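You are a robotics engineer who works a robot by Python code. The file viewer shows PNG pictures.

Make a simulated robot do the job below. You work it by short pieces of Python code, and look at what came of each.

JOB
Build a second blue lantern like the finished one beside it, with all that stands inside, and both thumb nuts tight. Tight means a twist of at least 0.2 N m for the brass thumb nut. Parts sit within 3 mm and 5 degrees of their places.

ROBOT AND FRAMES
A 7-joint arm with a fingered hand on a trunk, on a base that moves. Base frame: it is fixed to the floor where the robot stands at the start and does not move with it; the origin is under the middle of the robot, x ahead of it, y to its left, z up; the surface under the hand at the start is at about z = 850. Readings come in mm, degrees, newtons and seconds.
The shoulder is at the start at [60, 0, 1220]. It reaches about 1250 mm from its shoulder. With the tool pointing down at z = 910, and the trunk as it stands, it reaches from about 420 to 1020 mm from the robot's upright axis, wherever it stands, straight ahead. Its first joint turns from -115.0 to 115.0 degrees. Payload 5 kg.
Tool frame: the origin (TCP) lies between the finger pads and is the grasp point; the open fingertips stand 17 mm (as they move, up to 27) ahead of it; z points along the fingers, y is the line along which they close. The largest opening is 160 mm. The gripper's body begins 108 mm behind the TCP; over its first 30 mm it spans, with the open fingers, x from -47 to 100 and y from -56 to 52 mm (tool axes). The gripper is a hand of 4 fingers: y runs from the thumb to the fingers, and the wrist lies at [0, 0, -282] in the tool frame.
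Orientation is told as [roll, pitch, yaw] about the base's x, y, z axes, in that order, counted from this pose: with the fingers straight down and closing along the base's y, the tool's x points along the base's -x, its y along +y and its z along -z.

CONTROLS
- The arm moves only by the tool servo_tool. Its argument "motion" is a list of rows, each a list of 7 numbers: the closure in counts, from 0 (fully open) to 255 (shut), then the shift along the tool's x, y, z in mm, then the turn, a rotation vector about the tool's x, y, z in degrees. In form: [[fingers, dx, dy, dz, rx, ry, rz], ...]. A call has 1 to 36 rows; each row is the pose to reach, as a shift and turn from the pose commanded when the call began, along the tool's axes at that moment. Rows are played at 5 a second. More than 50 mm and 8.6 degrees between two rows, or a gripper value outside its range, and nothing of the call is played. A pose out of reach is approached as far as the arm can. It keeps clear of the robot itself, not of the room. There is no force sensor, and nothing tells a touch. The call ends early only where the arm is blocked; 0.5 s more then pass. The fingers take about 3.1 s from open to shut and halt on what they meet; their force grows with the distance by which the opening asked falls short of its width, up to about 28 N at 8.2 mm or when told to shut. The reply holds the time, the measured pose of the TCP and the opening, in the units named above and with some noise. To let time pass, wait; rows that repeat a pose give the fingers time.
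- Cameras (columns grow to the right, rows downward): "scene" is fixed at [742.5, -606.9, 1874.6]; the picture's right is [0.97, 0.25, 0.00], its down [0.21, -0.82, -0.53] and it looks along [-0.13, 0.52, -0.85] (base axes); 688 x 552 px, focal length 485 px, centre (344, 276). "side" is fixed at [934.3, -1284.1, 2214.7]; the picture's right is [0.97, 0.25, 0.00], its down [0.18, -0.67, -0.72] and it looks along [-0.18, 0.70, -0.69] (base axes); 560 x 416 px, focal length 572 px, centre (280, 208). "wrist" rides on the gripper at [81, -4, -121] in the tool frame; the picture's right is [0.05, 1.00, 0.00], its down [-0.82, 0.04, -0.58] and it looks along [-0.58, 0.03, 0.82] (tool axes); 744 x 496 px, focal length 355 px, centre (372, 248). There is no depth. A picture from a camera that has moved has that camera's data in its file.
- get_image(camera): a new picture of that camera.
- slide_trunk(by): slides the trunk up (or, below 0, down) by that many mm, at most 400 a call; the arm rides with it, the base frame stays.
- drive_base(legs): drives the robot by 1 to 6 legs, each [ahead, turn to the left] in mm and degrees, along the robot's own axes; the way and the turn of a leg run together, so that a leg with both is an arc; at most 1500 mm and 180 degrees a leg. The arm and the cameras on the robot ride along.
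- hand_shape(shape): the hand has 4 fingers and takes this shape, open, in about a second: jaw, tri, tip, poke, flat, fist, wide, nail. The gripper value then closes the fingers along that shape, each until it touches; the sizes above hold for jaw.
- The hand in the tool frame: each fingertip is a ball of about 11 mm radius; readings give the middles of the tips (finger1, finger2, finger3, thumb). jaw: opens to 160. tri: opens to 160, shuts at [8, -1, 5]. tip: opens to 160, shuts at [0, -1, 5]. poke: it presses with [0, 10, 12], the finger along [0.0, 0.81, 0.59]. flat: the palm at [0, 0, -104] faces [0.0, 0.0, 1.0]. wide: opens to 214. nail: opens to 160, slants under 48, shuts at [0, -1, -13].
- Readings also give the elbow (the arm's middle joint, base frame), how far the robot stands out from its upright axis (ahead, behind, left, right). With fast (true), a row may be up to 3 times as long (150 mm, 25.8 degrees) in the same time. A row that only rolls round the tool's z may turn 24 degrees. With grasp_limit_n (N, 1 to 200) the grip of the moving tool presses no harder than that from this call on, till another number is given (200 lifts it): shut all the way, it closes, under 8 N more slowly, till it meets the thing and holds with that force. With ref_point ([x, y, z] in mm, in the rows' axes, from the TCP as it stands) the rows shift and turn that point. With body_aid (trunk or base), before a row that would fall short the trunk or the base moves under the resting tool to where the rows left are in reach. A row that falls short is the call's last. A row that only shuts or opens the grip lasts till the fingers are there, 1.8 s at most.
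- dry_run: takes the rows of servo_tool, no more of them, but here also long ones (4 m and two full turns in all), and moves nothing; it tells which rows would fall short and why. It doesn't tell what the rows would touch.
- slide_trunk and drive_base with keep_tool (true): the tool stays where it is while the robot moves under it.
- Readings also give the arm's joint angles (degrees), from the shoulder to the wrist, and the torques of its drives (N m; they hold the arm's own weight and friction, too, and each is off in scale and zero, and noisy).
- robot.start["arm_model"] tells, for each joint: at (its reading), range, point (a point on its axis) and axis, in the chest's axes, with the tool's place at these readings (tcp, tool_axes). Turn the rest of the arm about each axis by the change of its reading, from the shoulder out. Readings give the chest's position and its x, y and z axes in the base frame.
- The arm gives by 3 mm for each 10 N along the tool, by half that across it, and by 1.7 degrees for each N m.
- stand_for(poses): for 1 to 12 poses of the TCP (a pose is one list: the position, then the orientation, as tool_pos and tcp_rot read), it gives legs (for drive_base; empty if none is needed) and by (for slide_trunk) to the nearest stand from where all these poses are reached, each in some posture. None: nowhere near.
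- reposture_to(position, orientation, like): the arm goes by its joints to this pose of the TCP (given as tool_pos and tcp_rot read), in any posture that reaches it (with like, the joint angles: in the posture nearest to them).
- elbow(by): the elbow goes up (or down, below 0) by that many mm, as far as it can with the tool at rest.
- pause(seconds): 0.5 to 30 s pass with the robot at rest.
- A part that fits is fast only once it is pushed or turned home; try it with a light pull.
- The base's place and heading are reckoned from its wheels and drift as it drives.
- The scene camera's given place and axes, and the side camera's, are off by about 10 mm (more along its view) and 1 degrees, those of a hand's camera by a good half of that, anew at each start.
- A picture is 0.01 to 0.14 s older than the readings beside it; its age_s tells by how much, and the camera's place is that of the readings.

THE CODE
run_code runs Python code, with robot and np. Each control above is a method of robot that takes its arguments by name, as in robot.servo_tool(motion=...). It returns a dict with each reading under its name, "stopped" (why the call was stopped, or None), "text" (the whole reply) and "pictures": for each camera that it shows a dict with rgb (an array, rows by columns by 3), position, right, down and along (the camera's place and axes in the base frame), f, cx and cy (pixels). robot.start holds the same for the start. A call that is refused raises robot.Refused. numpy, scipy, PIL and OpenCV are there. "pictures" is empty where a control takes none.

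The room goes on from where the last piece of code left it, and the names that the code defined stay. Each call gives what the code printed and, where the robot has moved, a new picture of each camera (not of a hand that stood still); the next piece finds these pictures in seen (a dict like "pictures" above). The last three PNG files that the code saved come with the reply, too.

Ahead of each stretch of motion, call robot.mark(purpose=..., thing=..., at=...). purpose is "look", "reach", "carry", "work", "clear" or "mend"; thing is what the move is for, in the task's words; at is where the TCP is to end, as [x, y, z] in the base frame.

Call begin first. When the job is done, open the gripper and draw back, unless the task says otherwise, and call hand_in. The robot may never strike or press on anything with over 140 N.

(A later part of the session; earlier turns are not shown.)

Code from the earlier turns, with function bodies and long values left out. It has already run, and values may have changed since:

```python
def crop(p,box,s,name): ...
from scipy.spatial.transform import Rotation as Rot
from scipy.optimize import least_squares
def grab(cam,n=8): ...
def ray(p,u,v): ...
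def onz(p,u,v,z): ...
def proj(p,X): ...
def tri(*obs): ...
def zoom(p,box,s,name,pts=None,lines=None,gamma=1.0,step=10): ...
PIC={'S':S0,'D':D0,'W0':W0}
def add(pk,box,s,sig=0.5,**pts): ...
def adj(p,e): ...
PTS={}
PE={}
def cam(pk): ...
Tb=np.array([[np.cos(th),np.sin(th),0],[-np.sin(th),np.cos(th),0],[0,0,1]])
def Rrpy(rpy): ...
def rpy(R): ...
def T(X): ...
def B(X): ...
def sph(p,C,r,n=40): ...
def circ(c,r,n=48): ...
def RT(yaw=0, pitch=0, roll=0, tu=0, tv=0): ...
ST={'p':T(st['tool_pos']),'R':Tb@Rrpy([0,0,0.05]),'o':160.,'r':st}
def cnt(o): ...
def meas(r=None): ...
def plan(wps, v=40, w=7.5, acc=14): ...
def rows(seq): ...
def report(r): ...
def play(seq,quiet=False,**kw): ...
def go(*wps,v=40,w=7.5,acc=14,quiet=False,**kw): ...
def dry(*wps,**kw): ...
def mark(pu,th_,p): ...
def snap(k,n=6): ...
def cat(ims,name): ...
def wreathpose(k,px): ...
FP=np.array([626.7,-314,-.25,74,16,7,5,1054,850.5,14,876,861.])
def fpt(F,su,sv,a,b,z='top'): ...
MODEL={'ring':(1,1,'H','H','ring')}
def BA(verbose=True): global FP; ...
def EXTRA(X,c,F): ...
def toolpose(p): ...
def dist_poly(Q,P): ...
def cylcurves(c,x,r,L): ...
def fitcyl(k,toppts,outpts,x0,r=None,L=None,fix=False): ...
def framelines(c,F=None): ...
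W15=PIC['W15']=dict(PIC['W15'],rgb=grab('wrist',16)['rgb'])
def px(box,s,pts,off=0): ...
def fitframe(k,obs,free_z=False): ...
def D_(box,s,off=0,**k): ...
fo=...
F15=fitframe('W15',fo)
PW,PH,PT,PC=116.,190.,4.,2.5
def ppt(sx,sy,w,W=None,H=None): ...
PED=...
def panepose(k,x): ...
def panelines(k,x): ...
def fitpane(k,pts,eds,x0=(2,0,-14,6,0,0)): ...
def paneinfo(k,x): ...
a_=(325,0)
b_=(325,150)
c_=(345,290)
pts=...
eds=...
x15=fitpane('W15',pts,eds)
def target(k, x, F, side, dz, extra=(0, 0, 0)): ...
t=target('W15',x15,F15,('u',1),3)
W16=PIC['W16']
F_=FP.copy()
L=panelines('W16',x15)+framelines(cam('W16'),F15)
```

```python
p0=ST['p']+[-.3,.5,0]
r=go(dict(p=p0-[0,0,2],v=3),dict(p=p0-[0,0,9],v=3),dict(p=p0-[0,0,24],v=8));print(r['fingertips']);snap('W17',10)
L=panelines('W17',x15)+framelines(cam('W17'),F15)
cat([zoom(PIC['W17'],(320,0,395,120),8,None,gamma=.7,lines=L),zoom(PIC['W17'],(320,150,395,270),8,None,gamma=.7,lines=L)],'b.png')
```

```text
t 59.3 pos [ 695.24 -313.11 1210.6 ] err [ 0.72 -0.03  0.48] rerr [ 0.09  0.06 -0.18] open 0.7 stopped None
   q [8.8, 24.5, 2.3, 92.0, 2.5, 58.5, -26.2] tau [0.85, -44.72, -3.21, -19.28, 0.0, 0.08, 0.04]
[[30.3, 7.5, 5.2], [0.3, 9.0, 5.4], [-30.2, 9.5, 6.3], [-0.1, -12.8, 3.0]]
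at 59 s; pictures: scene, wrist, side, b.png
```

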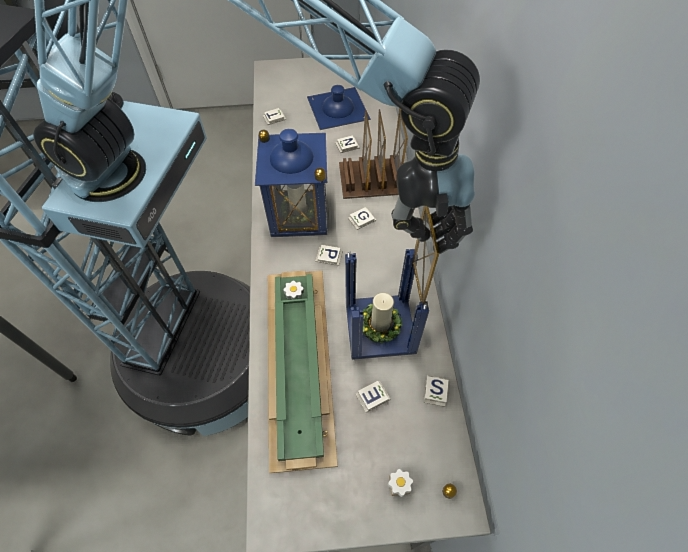

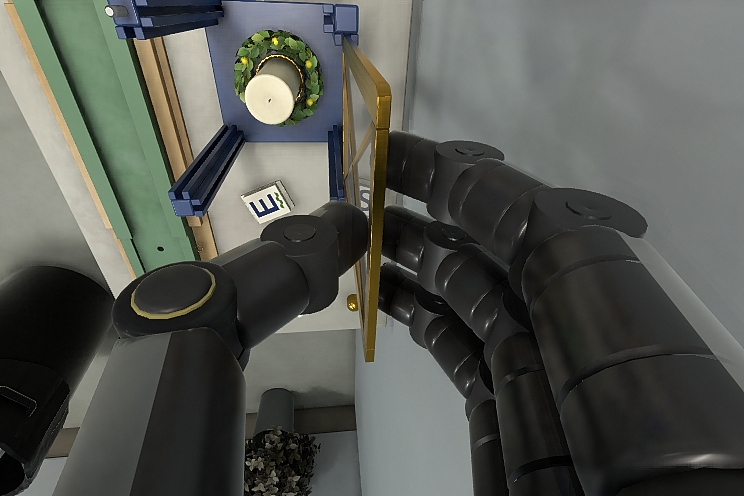

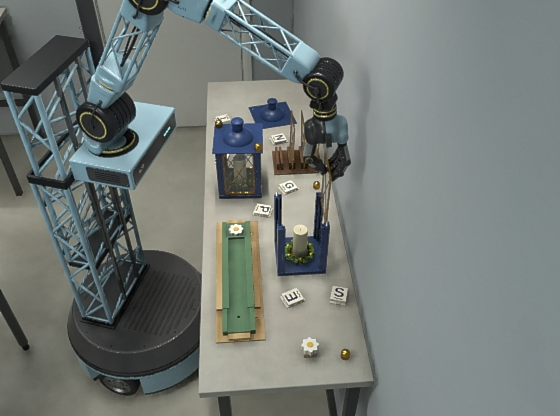

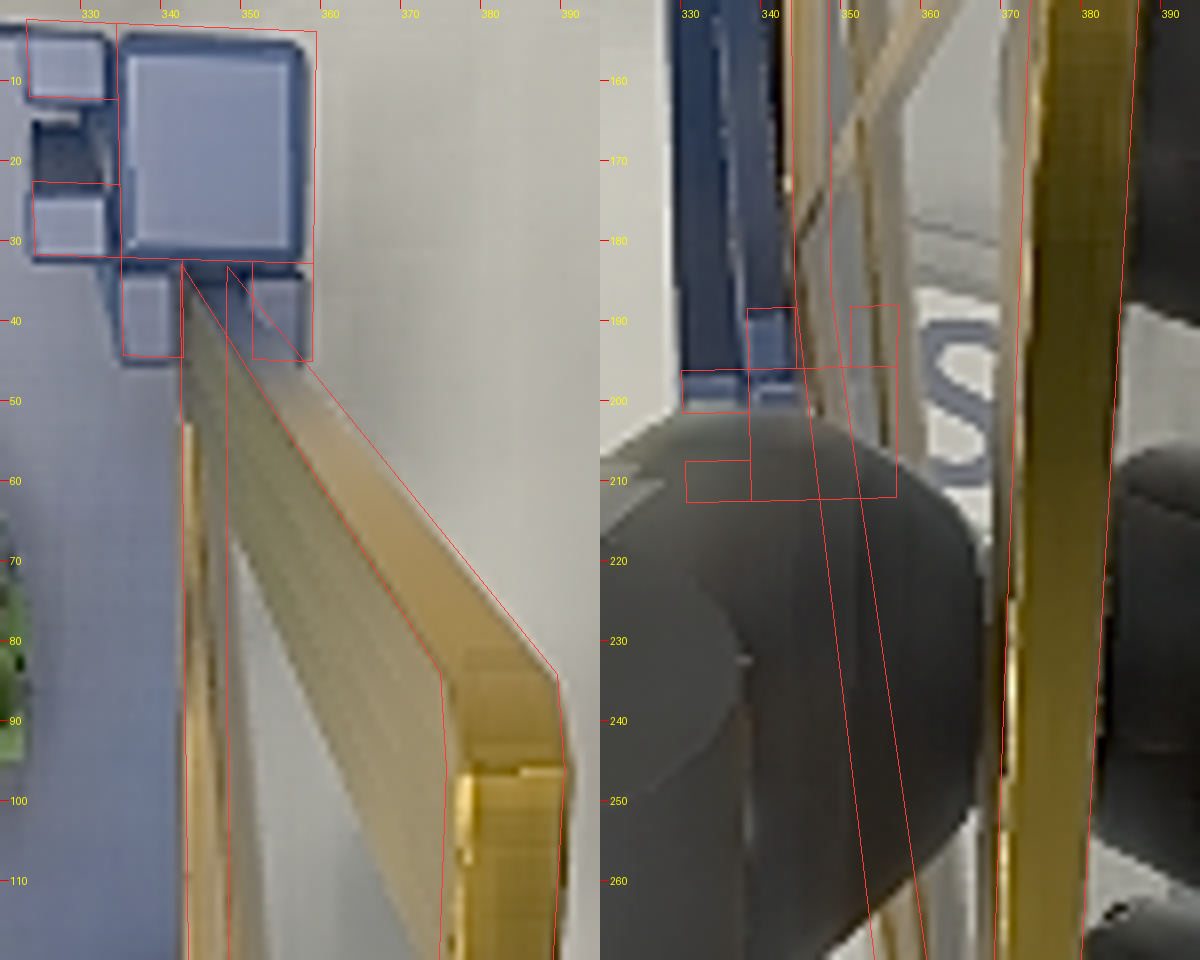

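```python
r=go(dict(p=[p0[0]-.5,p0[1]-1,1100],v=22));print(r['fingertips']);snap('W18',10)
L=panelines('W18',x15)+framelines(cam('W18'),FP)
zoom(PIC['W18'],(300,0,420,140),8,'a.png',gamma=.7,lines=L)
zoom(PIC['W18'],(0,0,440,380),3,'b.png',gamma=.7,lines=L,step=20)
```

```text
t 61.1 pos [ 693.77 -314.61 1098.4 ] err [-0.25 -0.53 -1.6 ] rerr [-0.01  0.06 -0.18] open 0.7 stopped None
   q [9.0, 30.1, 2.5, 98.1, 2.6, 46.7, -26.9] tau [1.59, -45.08, -1.8, -17.36, -0.4, 0.17, 0.12]
[[30.3, 7.5, 5.2], [0.3, 9.0, 5.4], [-30.2, 9.5, 6.3], [-0.1, -12.8, 3.0]]
at 61 s; pictures: scene, wrist, side, a.png, b.png
```

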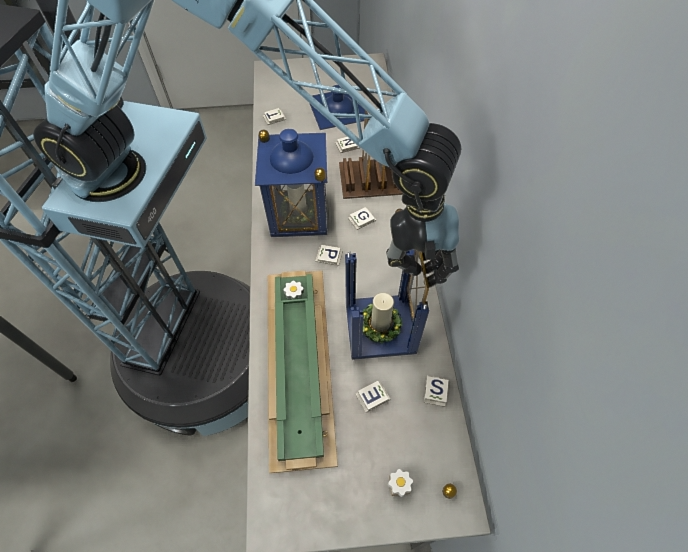

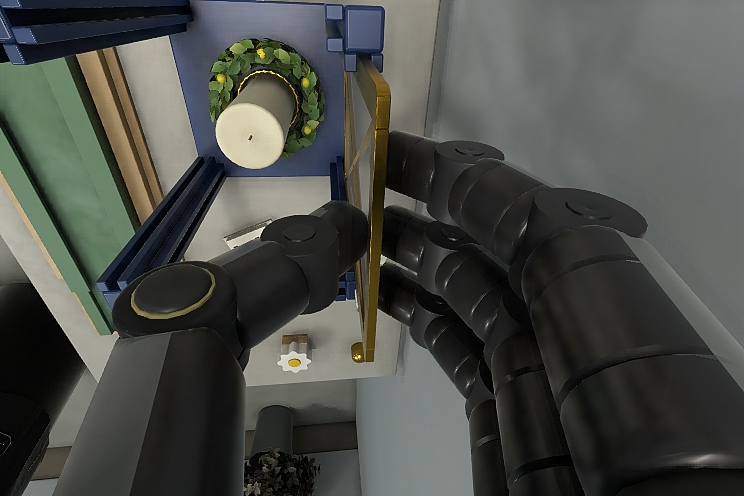

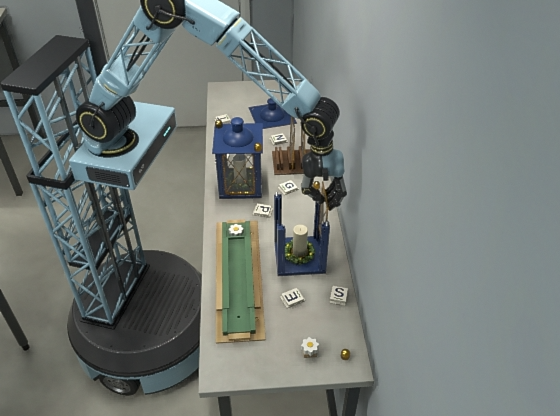

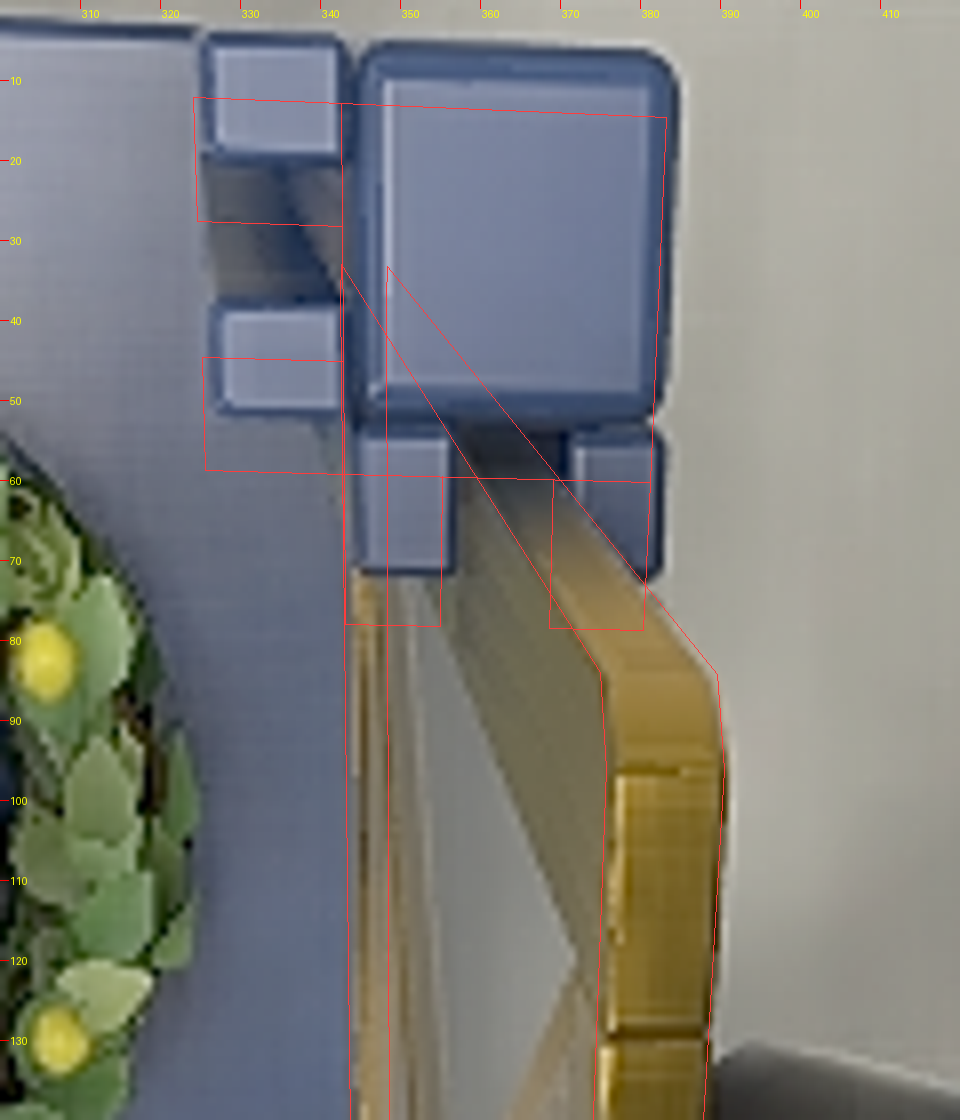

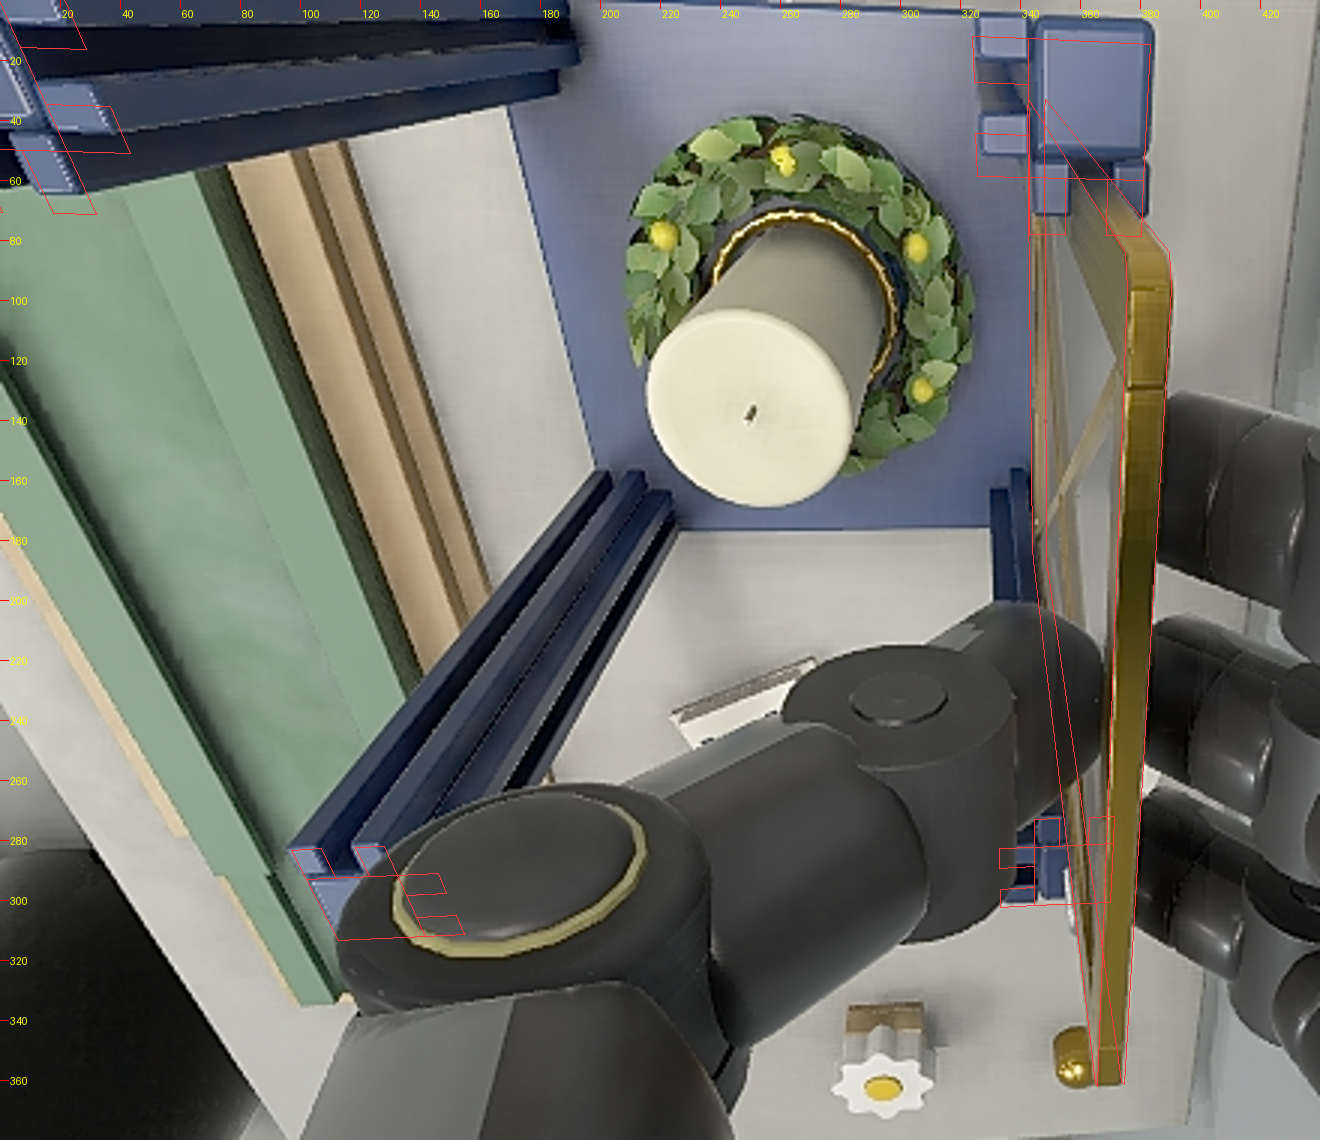

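```python
r=go(dict(p=[p0[0]-.5,p0[1]-.5,1052],v=20),dict(p=[p0[0]-.5,p0[1]-.5,1040.5],v=6));print(r['fingertips']);snap('W19',10)
L=panelines('W19',x15)+framelines(cam('W19'),F15)
zoom(PIC['W19'],(300,0,440,160),7,'a.png',gamma=.7,lines=L)
zoom(PIC['W19'],(310,300,420,410),8,'b.png',gamma=.7,lines=L)
```

```text
t 62.6 pos [ 694.31 -314.27 1040.3 ] err [ 0.29 -0.69 -0.2 ] rerr [-0.    0.16 -0.18] open 0.7 stopped None
   q [9.0, 34.1, 2.5, 100.0, 2.6, 40.9, -27.1] tau [1.04, -47.06, -2.42, -17.15, -0.29, -0.01, 0.19]
[[30.3, 7.5, 5.2], [0.3, 9.0, 5.4], [-30.2, 9.5, 6.3], [-0.1, -12.8, 3.0]]
at 63 s; pictures: scene, wrist, side, a.png, b.png
```

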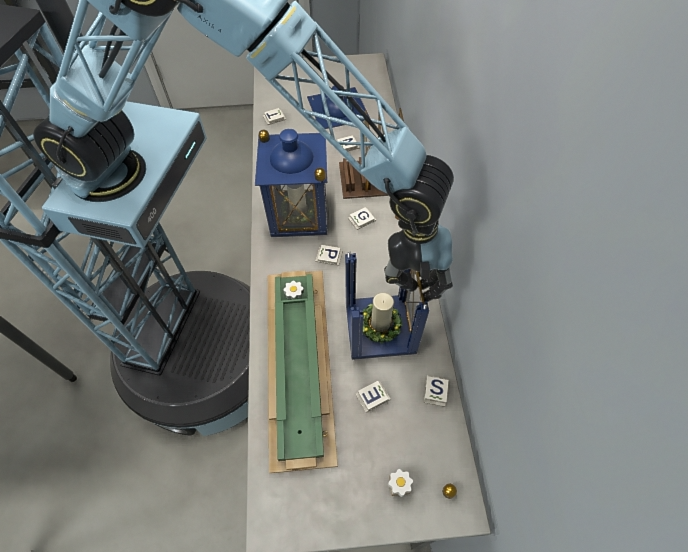

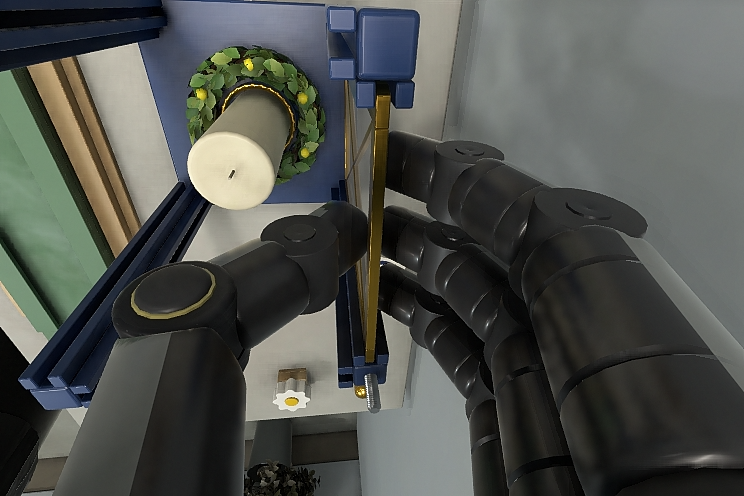

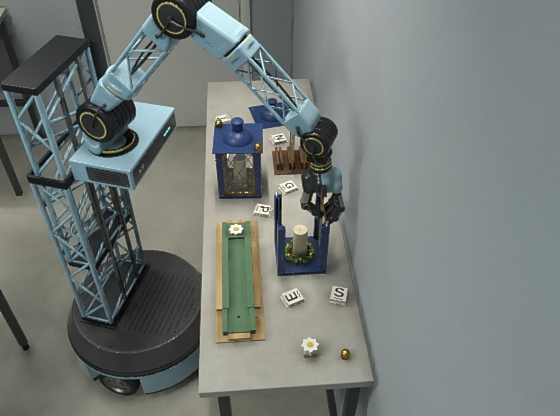

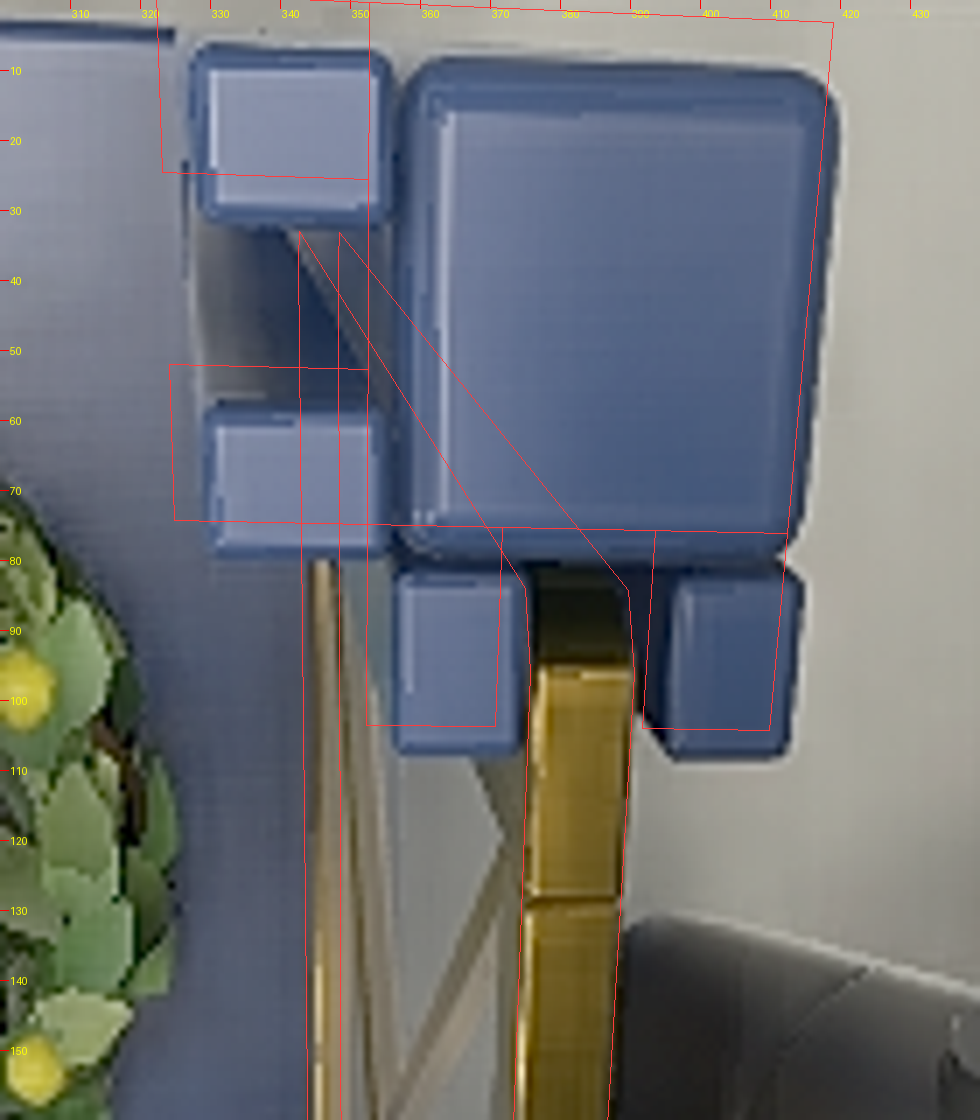

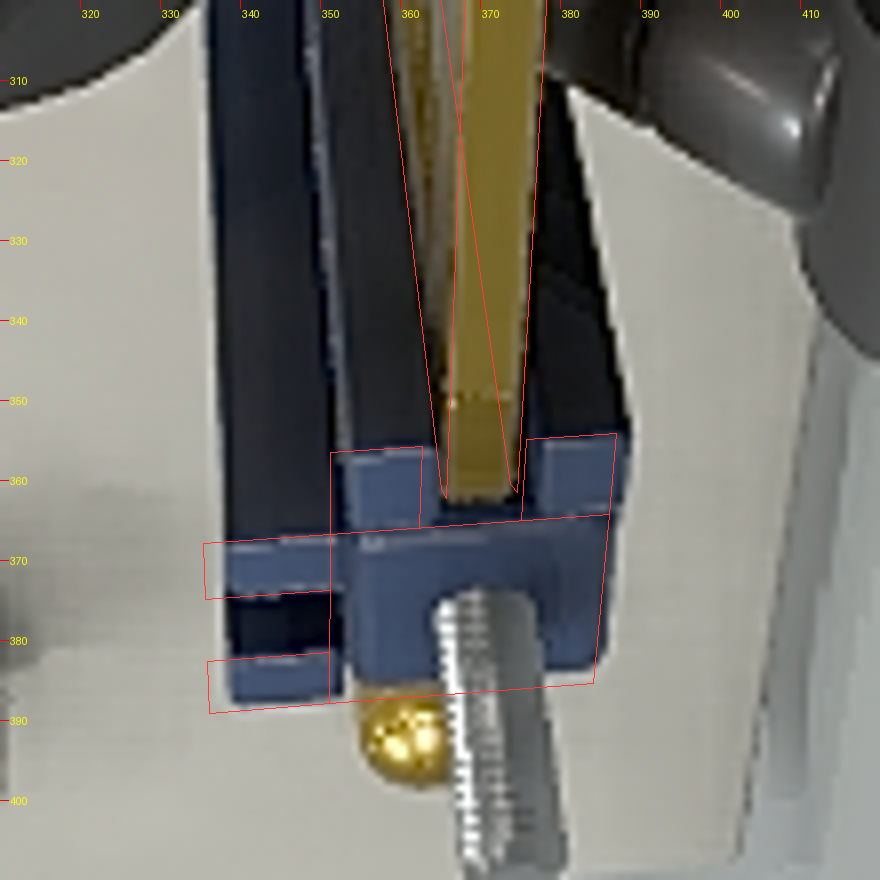

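```python
def ontool(k,u,v,xx):
    c=cam(k);p,R=toolpose(PIC[k]);o=R.T@(T(c['position'])-p);d=R.T@T(ray(c,u,v));return o+d*(xx-o[0])/d[0]
for n,uv,xx in[('hub1',(466,151),41),('hub1 out',(504,155),41),('hub1 in',(435,150),41),('pip',(590,208),43),('pip out',(646,230),43),('thumb hub',(298,235),13),('th out',(260,240),13),('th pip',(172,290),16),('th pip out',(112,315),16)]:print(n,ontool('W14',*uv,xx))
for n,v in fo.items():add('W15',(0,0),1,**{n:v})
add('W19',(300,0),7,sig=.7,BR_l_0=(189,41),BR_l_t=(193,225),BR_l_ct=(200,397),BR_l_c=(204,559),BR_c_l=(393,757),BR_ct_l=(522,758),BR_t_l=(668,760),BR_0_l=(792,762))
add('W19',(310,300),8,sig=.7,FR_l_0=(229,706),FR_l_t=(227,660),FR_l_ct=(225,598),FR_l_c=(223,544),FR_c_l=(347,453),FR_ct_l=(437,449),FR_t_l=(543,442),FR_0_l=(628,438))
import inspect
sd=BA();print(PE)
```

```text
hub1 [41.   27.57 -8.88]
hub1 out [ 41.    38.96 -11.23]
hub1 in [41.   17.7  -9.03]
pip [ 43.    45.89 -48.64]
pip out [ 43.    52.86 -57.42]
thumb hub [ 13.   -25.96 -17.31]
th out [ 13.   -37.74 -20.96]
th pip [ 16.   -52.63 -49.23]
th pip out [ 16.  -62.4 -58.3]
{'S': array([-0.72, -1.43, -5.31,  0.18, -0.02,  0.84]), 'D': array([-0.93, -0.9 ,  3.92,  0.14,  0.35, -0.06]), 'W': array([-1.28,  0.22,  4.75,  0.21,  0.19,  0.6 ])} sdW [0.35 0.71 1.04 0.06 0.07 0.08] cost 98.47885026104036 334
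FP [ 626.51 -314.17   -0.22   74.68   15.66    7.02    5.01 1055.    850.62   17.36  876.16  860.62] 
sd [0.31 0.3  0.08 0.13 0.1  0.07 0.07 1.25 1.33 0.23 1.49 3.28]
  res ('S', 'p1n') [-0.03  1.56]
  res ('W0', 'p1f') [ 0.34 -1.28]
  res ('W0', 'p2f') [-1.34 -0.35]
  res ('W1', 'tBL') [-1.12 -1.21]
  res ('W4', 'tBL') [2.23 0.65]
{'W0': array([-0.54, -0.07, -0.18,  0.04, -0.14, -0.13]), 'W1': array([ 0.2 , -0.02, -0.41,  0.  ,  0.05,  0.16]), 'W2': array([ 0.19,  0.07,  0.08, -0.02,  0.02, -0.01]), 'W4': array([-0.02,  0.85, -0.26, -0.02, -0.01,  0.03]), 'W13': array([ 0.29, -0.23, -0.05,  0.03,  0.05, -0.04]), 'W15': array([ 0.09,  0.13,  0.67, -0.08,  0.04,  0.02]), 'W19': array([-0.36, -0.47,  0.32,  0.05, -0.04, -0.  ])}
at 63 s; pictures: none, as the robot has not moved
```

```python
for n in['p1n','p1f','p2n','p2f','p3n','p3f','p4n','p4f']:print(n,T(PTS[n]))
mark('clear','pane',[688,-314,1100])
r=play([(ST['p'],ST['R'],16)]);print(r['fingertips']);snap('W20',6)
mark('reach','pane',[638,160.5,1033])
r=go(dict(p=[692,-314,1065],v=18),dict(p=[688,-300,1110],r=25),dict(p=[641,161,1108],r=30,R=RT(-90.9,tv=-6),o=13),dict(p=[642.5,161,1075]));snap('W21',6);print(r['fingertips'])
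zoom(PIC['W20'],(300,0,440,160),5,'a.png',gamma=.7)
c=cam('W21');zoom(PIC['W21'],(290,20,520,360),3,'b.png',gamma=.8,step=20,pts=proj(c,[PTS[n] for n in['p2n','p2f','p3n','p3f','kFL','kBL']]))
```

```text
p1n [ 593.11  104.27 1046.28]
p1f [ 593.7   216.77 1045.95]
p2n [ 646.35  103.53 1048.72]
p2f [ 648.3   216.76 1045.56]
p3n [ 681.55  104.67 1048.97]
p3f [ 683.83  216.78 1046.08]
p4n [ 736.56  103.78 1047.59]
p4f [ 738.42  216.87 1045.81]
t 64.0 pos [ 694.41 -314.3  1040.8 ] err [ 0.39 -0.72  0.3 ] rerr [ 0.1   0.16 -0.18] open 17.0 stopped None
   q [9.0, 34.1, 2.5, 100.0, 2.5, 40.9, -27.1] tau [1.38, -45.26, -1.55, -16.18, -0.32, 0.22, 0.17]
[[29.8, 18.3, 7.2], [-0.4, 18.1, 6.8], [-30.1, 18.4, 6.6], [0.2, -21.1, 4.1]]
t 67.9 pos [ 641.82  161.12 1075.3 ] err [-0.68  0.12  0.3 ] rerr [-0.19  0.    0.1 ] open 12.9 stopped None
   q [-31.9, 23.5, 6.1, 113.4, -7.3, 37.8, 24.8] tau [1.74, -39.52, -1.48, -15.3, -0.27, 0.06, 0.19]
[[30.1, 18.0, 5.9], [0.3, 16.2, 6.2], [-30.8, 16.1, 6.8], [0.1, -19.9, 4.5]]
at 68 s; pictures: scene, wrist, side, a.png, b.png
```

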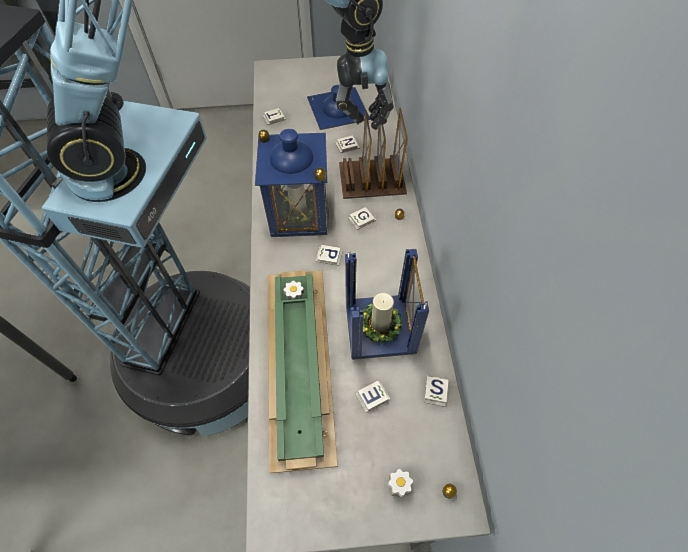

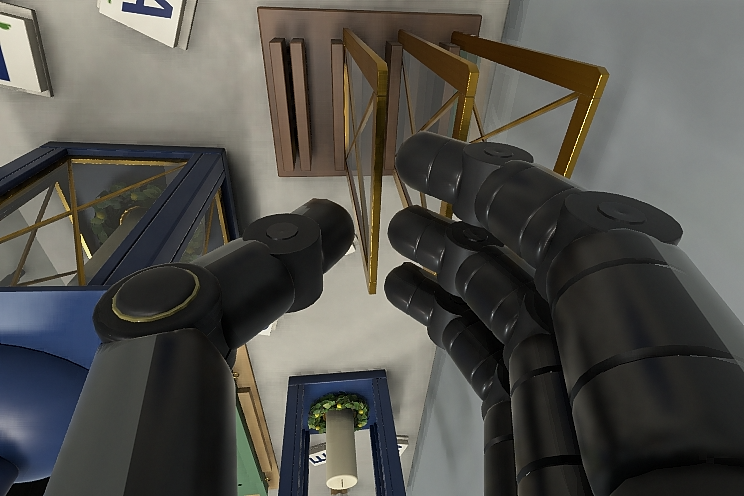

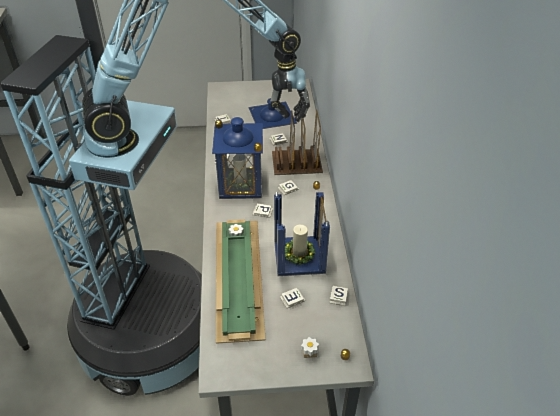

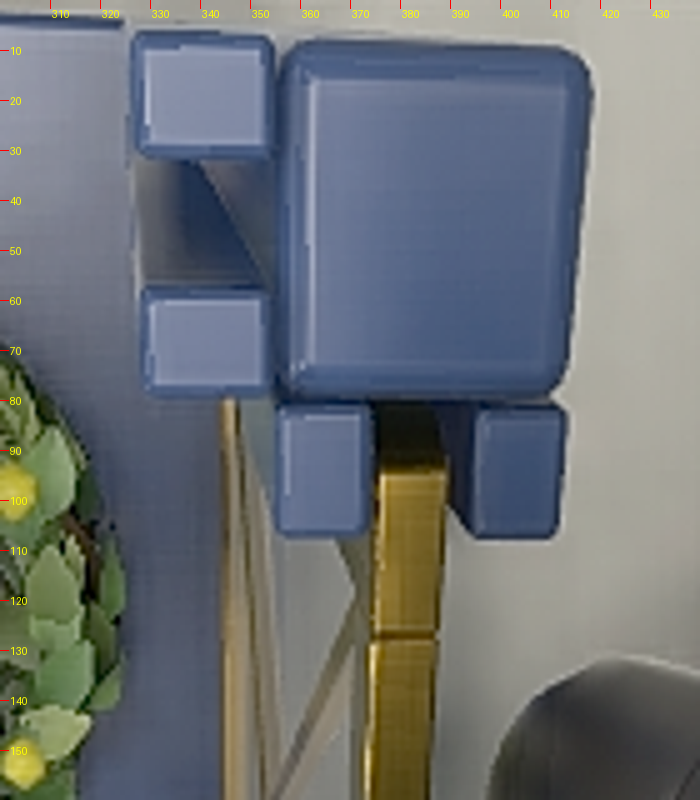

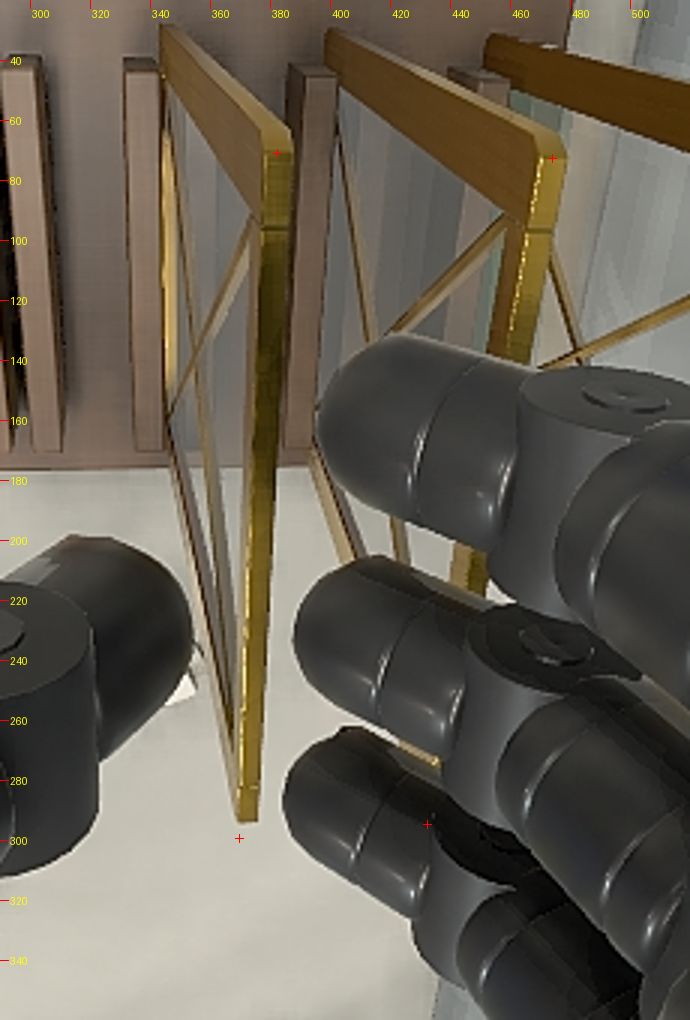

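```python
c=cam('W21');a=T(onz(c,290+277/3,20+152/3,1046));b=T(onz(c,290+247/3,20+821/3,1046));print(a,b,toolpose(PIC['W21'])[0]);u2=(a[0]+b[0])/2
assert abs(u2-647.5)<2
r=go(dict(p=[u2-2,161.5,1051],v=12,r=4),dict(p=[u2-11,161.5,1042],v=7,r=4),dict(p=[u2-11.5,161.5,1033],v=7))
r=play([(np.array([u2-9,161.5,1032.5]),ST['R'],3)]+[(np.array([u2-8.5,161.5,1032.5]),ST['R'],0)]*4);print(r['fingertips']);snap('W22')
zoom(PIC['W22'],(290,20,560,400),3,'a.png',gamma=.8,step=20,pts=proj(cam('W22'),[PTS[n] for n in['p3n','p3f','kFL','kBL']]))
```

```text
[ 648.2   217.01 1046.  ] [ 648.09  105.13 1046.  ] [ 643.39  160.63 1074.65]
t 69.5 pos [ 635.84  160.01 1033.5 ] err [-0.81 -1.49  0.5 ] rerr [-0.09  0.    0.1 ] open 12.9 stopped None
   q [-32.6, 26.4, 5.5, 115.5, -8.1, 32.8, 25.9] tau [1.68, -41.1, -2.32, -15.29, -0.31, 0.2, 0.08]
t 70.7 pos [ 639.31  159.98 1032.3 ] err [-0.33 -1.52 -0.2 ] rerr [-0.09  0.    0.1 ] open 0.0 stopped None
   q [-32.6, 26.7, 5.5, 115.1, -8.2, 32.9, 25.8] tau [1.83, -39.87, -2.02, -15.99, -0.45, 0.15, 0.23]
[[30.0, 9.3, 5.9], [0.6, 9.6, 5.7], [-30.3, 9.4, 5.7], [-0.9, -11.5, 3.6]]
at 71 s; pictures: scene, wrist, side, a.png
```

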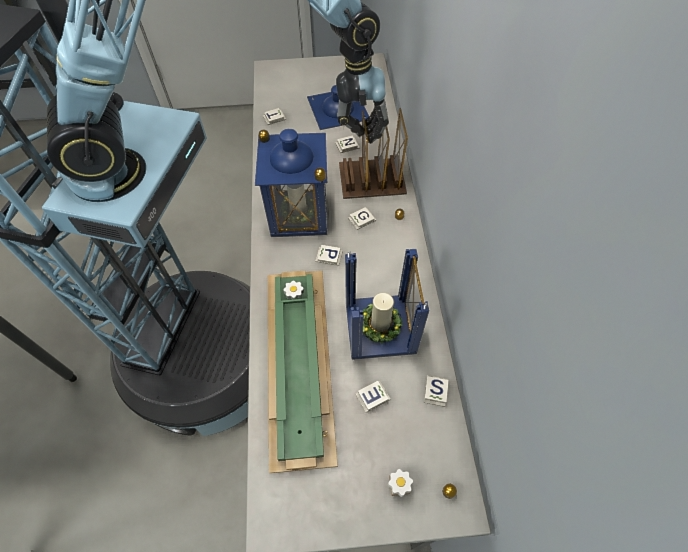

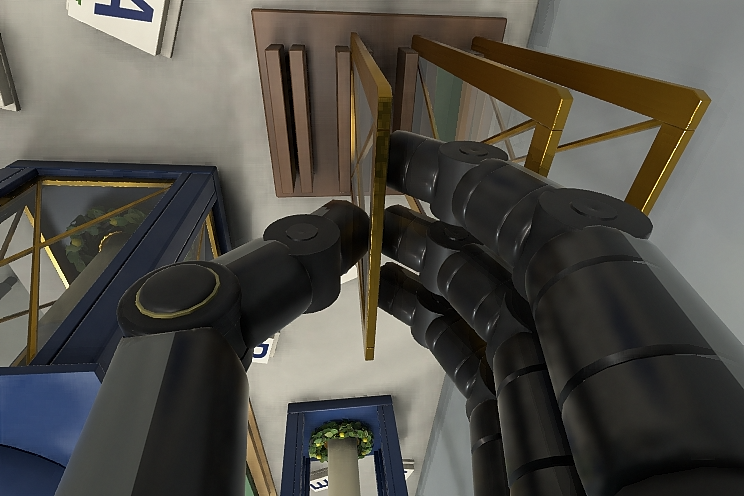

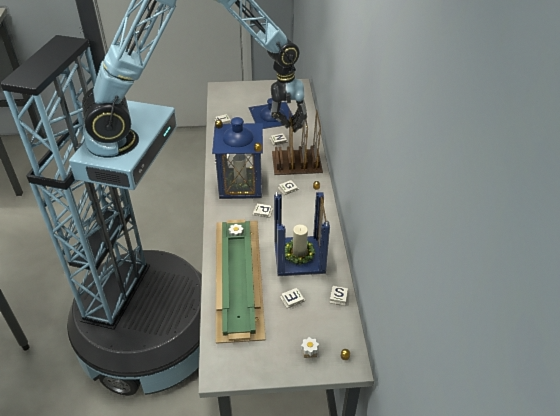

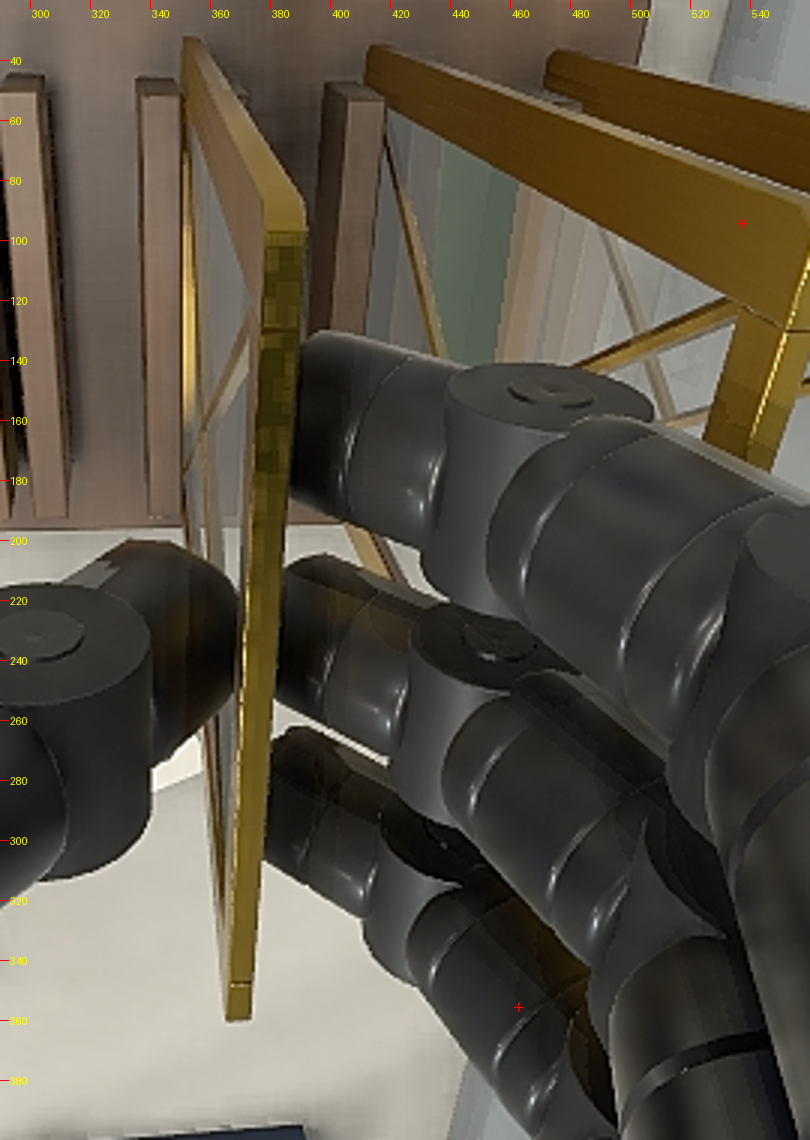

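```python
RU=t['R'].copy()
mark('carry','pane',[560.8,-312.6,1040])
r=go(dict(p=[638.5,161.5,1075],v=16,r=15),dict(p=[630,110,1230],r=70),dict(p=[561,-130,1272],r=60,R=RU),dict(p=[560.8,-312.6,1265],r=8),dict(p=[560.8,-312.6,1239],v=14),v=36)
snap('W23',16);print(r['fingertips'])
def show(k,x,F,name='a.png',ov=True):
    L=panelines(k,x)+framelines(cam(k),F) if ov else None
    cat([zoom(PIC[k],(320,0,395,105),10,None,gamma=.7,lines=L),zoom(PIC[k],(325,150,385,255),10,None,gamma=.7,lines=L)],name)
show('W23',x15,F15,'a.png',False);show('W23',x15,F15,'b.png')
zoom(PIC['W23'],(345,290,395,370),8,'c.png',gamma=.7,lines=panelines('W23',x15))
```

```text
t 75.8 pos [ 559.73 -312.88 1237.6 ] err [-1.07 -0.28 -1.4 ] rerr [-0.01  0.16 -0.08] open 0.0 stopped None
   q [2.8, 10.8, -11.6, 108.2, 6.9, 56.7, -35.9] tau [0.46, -33.38, -3.43, -18.1, -0.23, 0.07, 0.12]
[[30.0, 9.3, 5.9], [0.6, 9.6, 5.7], [-30.3, 9.4, 5.7], [-0.9, -11.5, 3.6]]
at 76 s; pictures: scene, wrist, side, a.png, b.png, c.png
```

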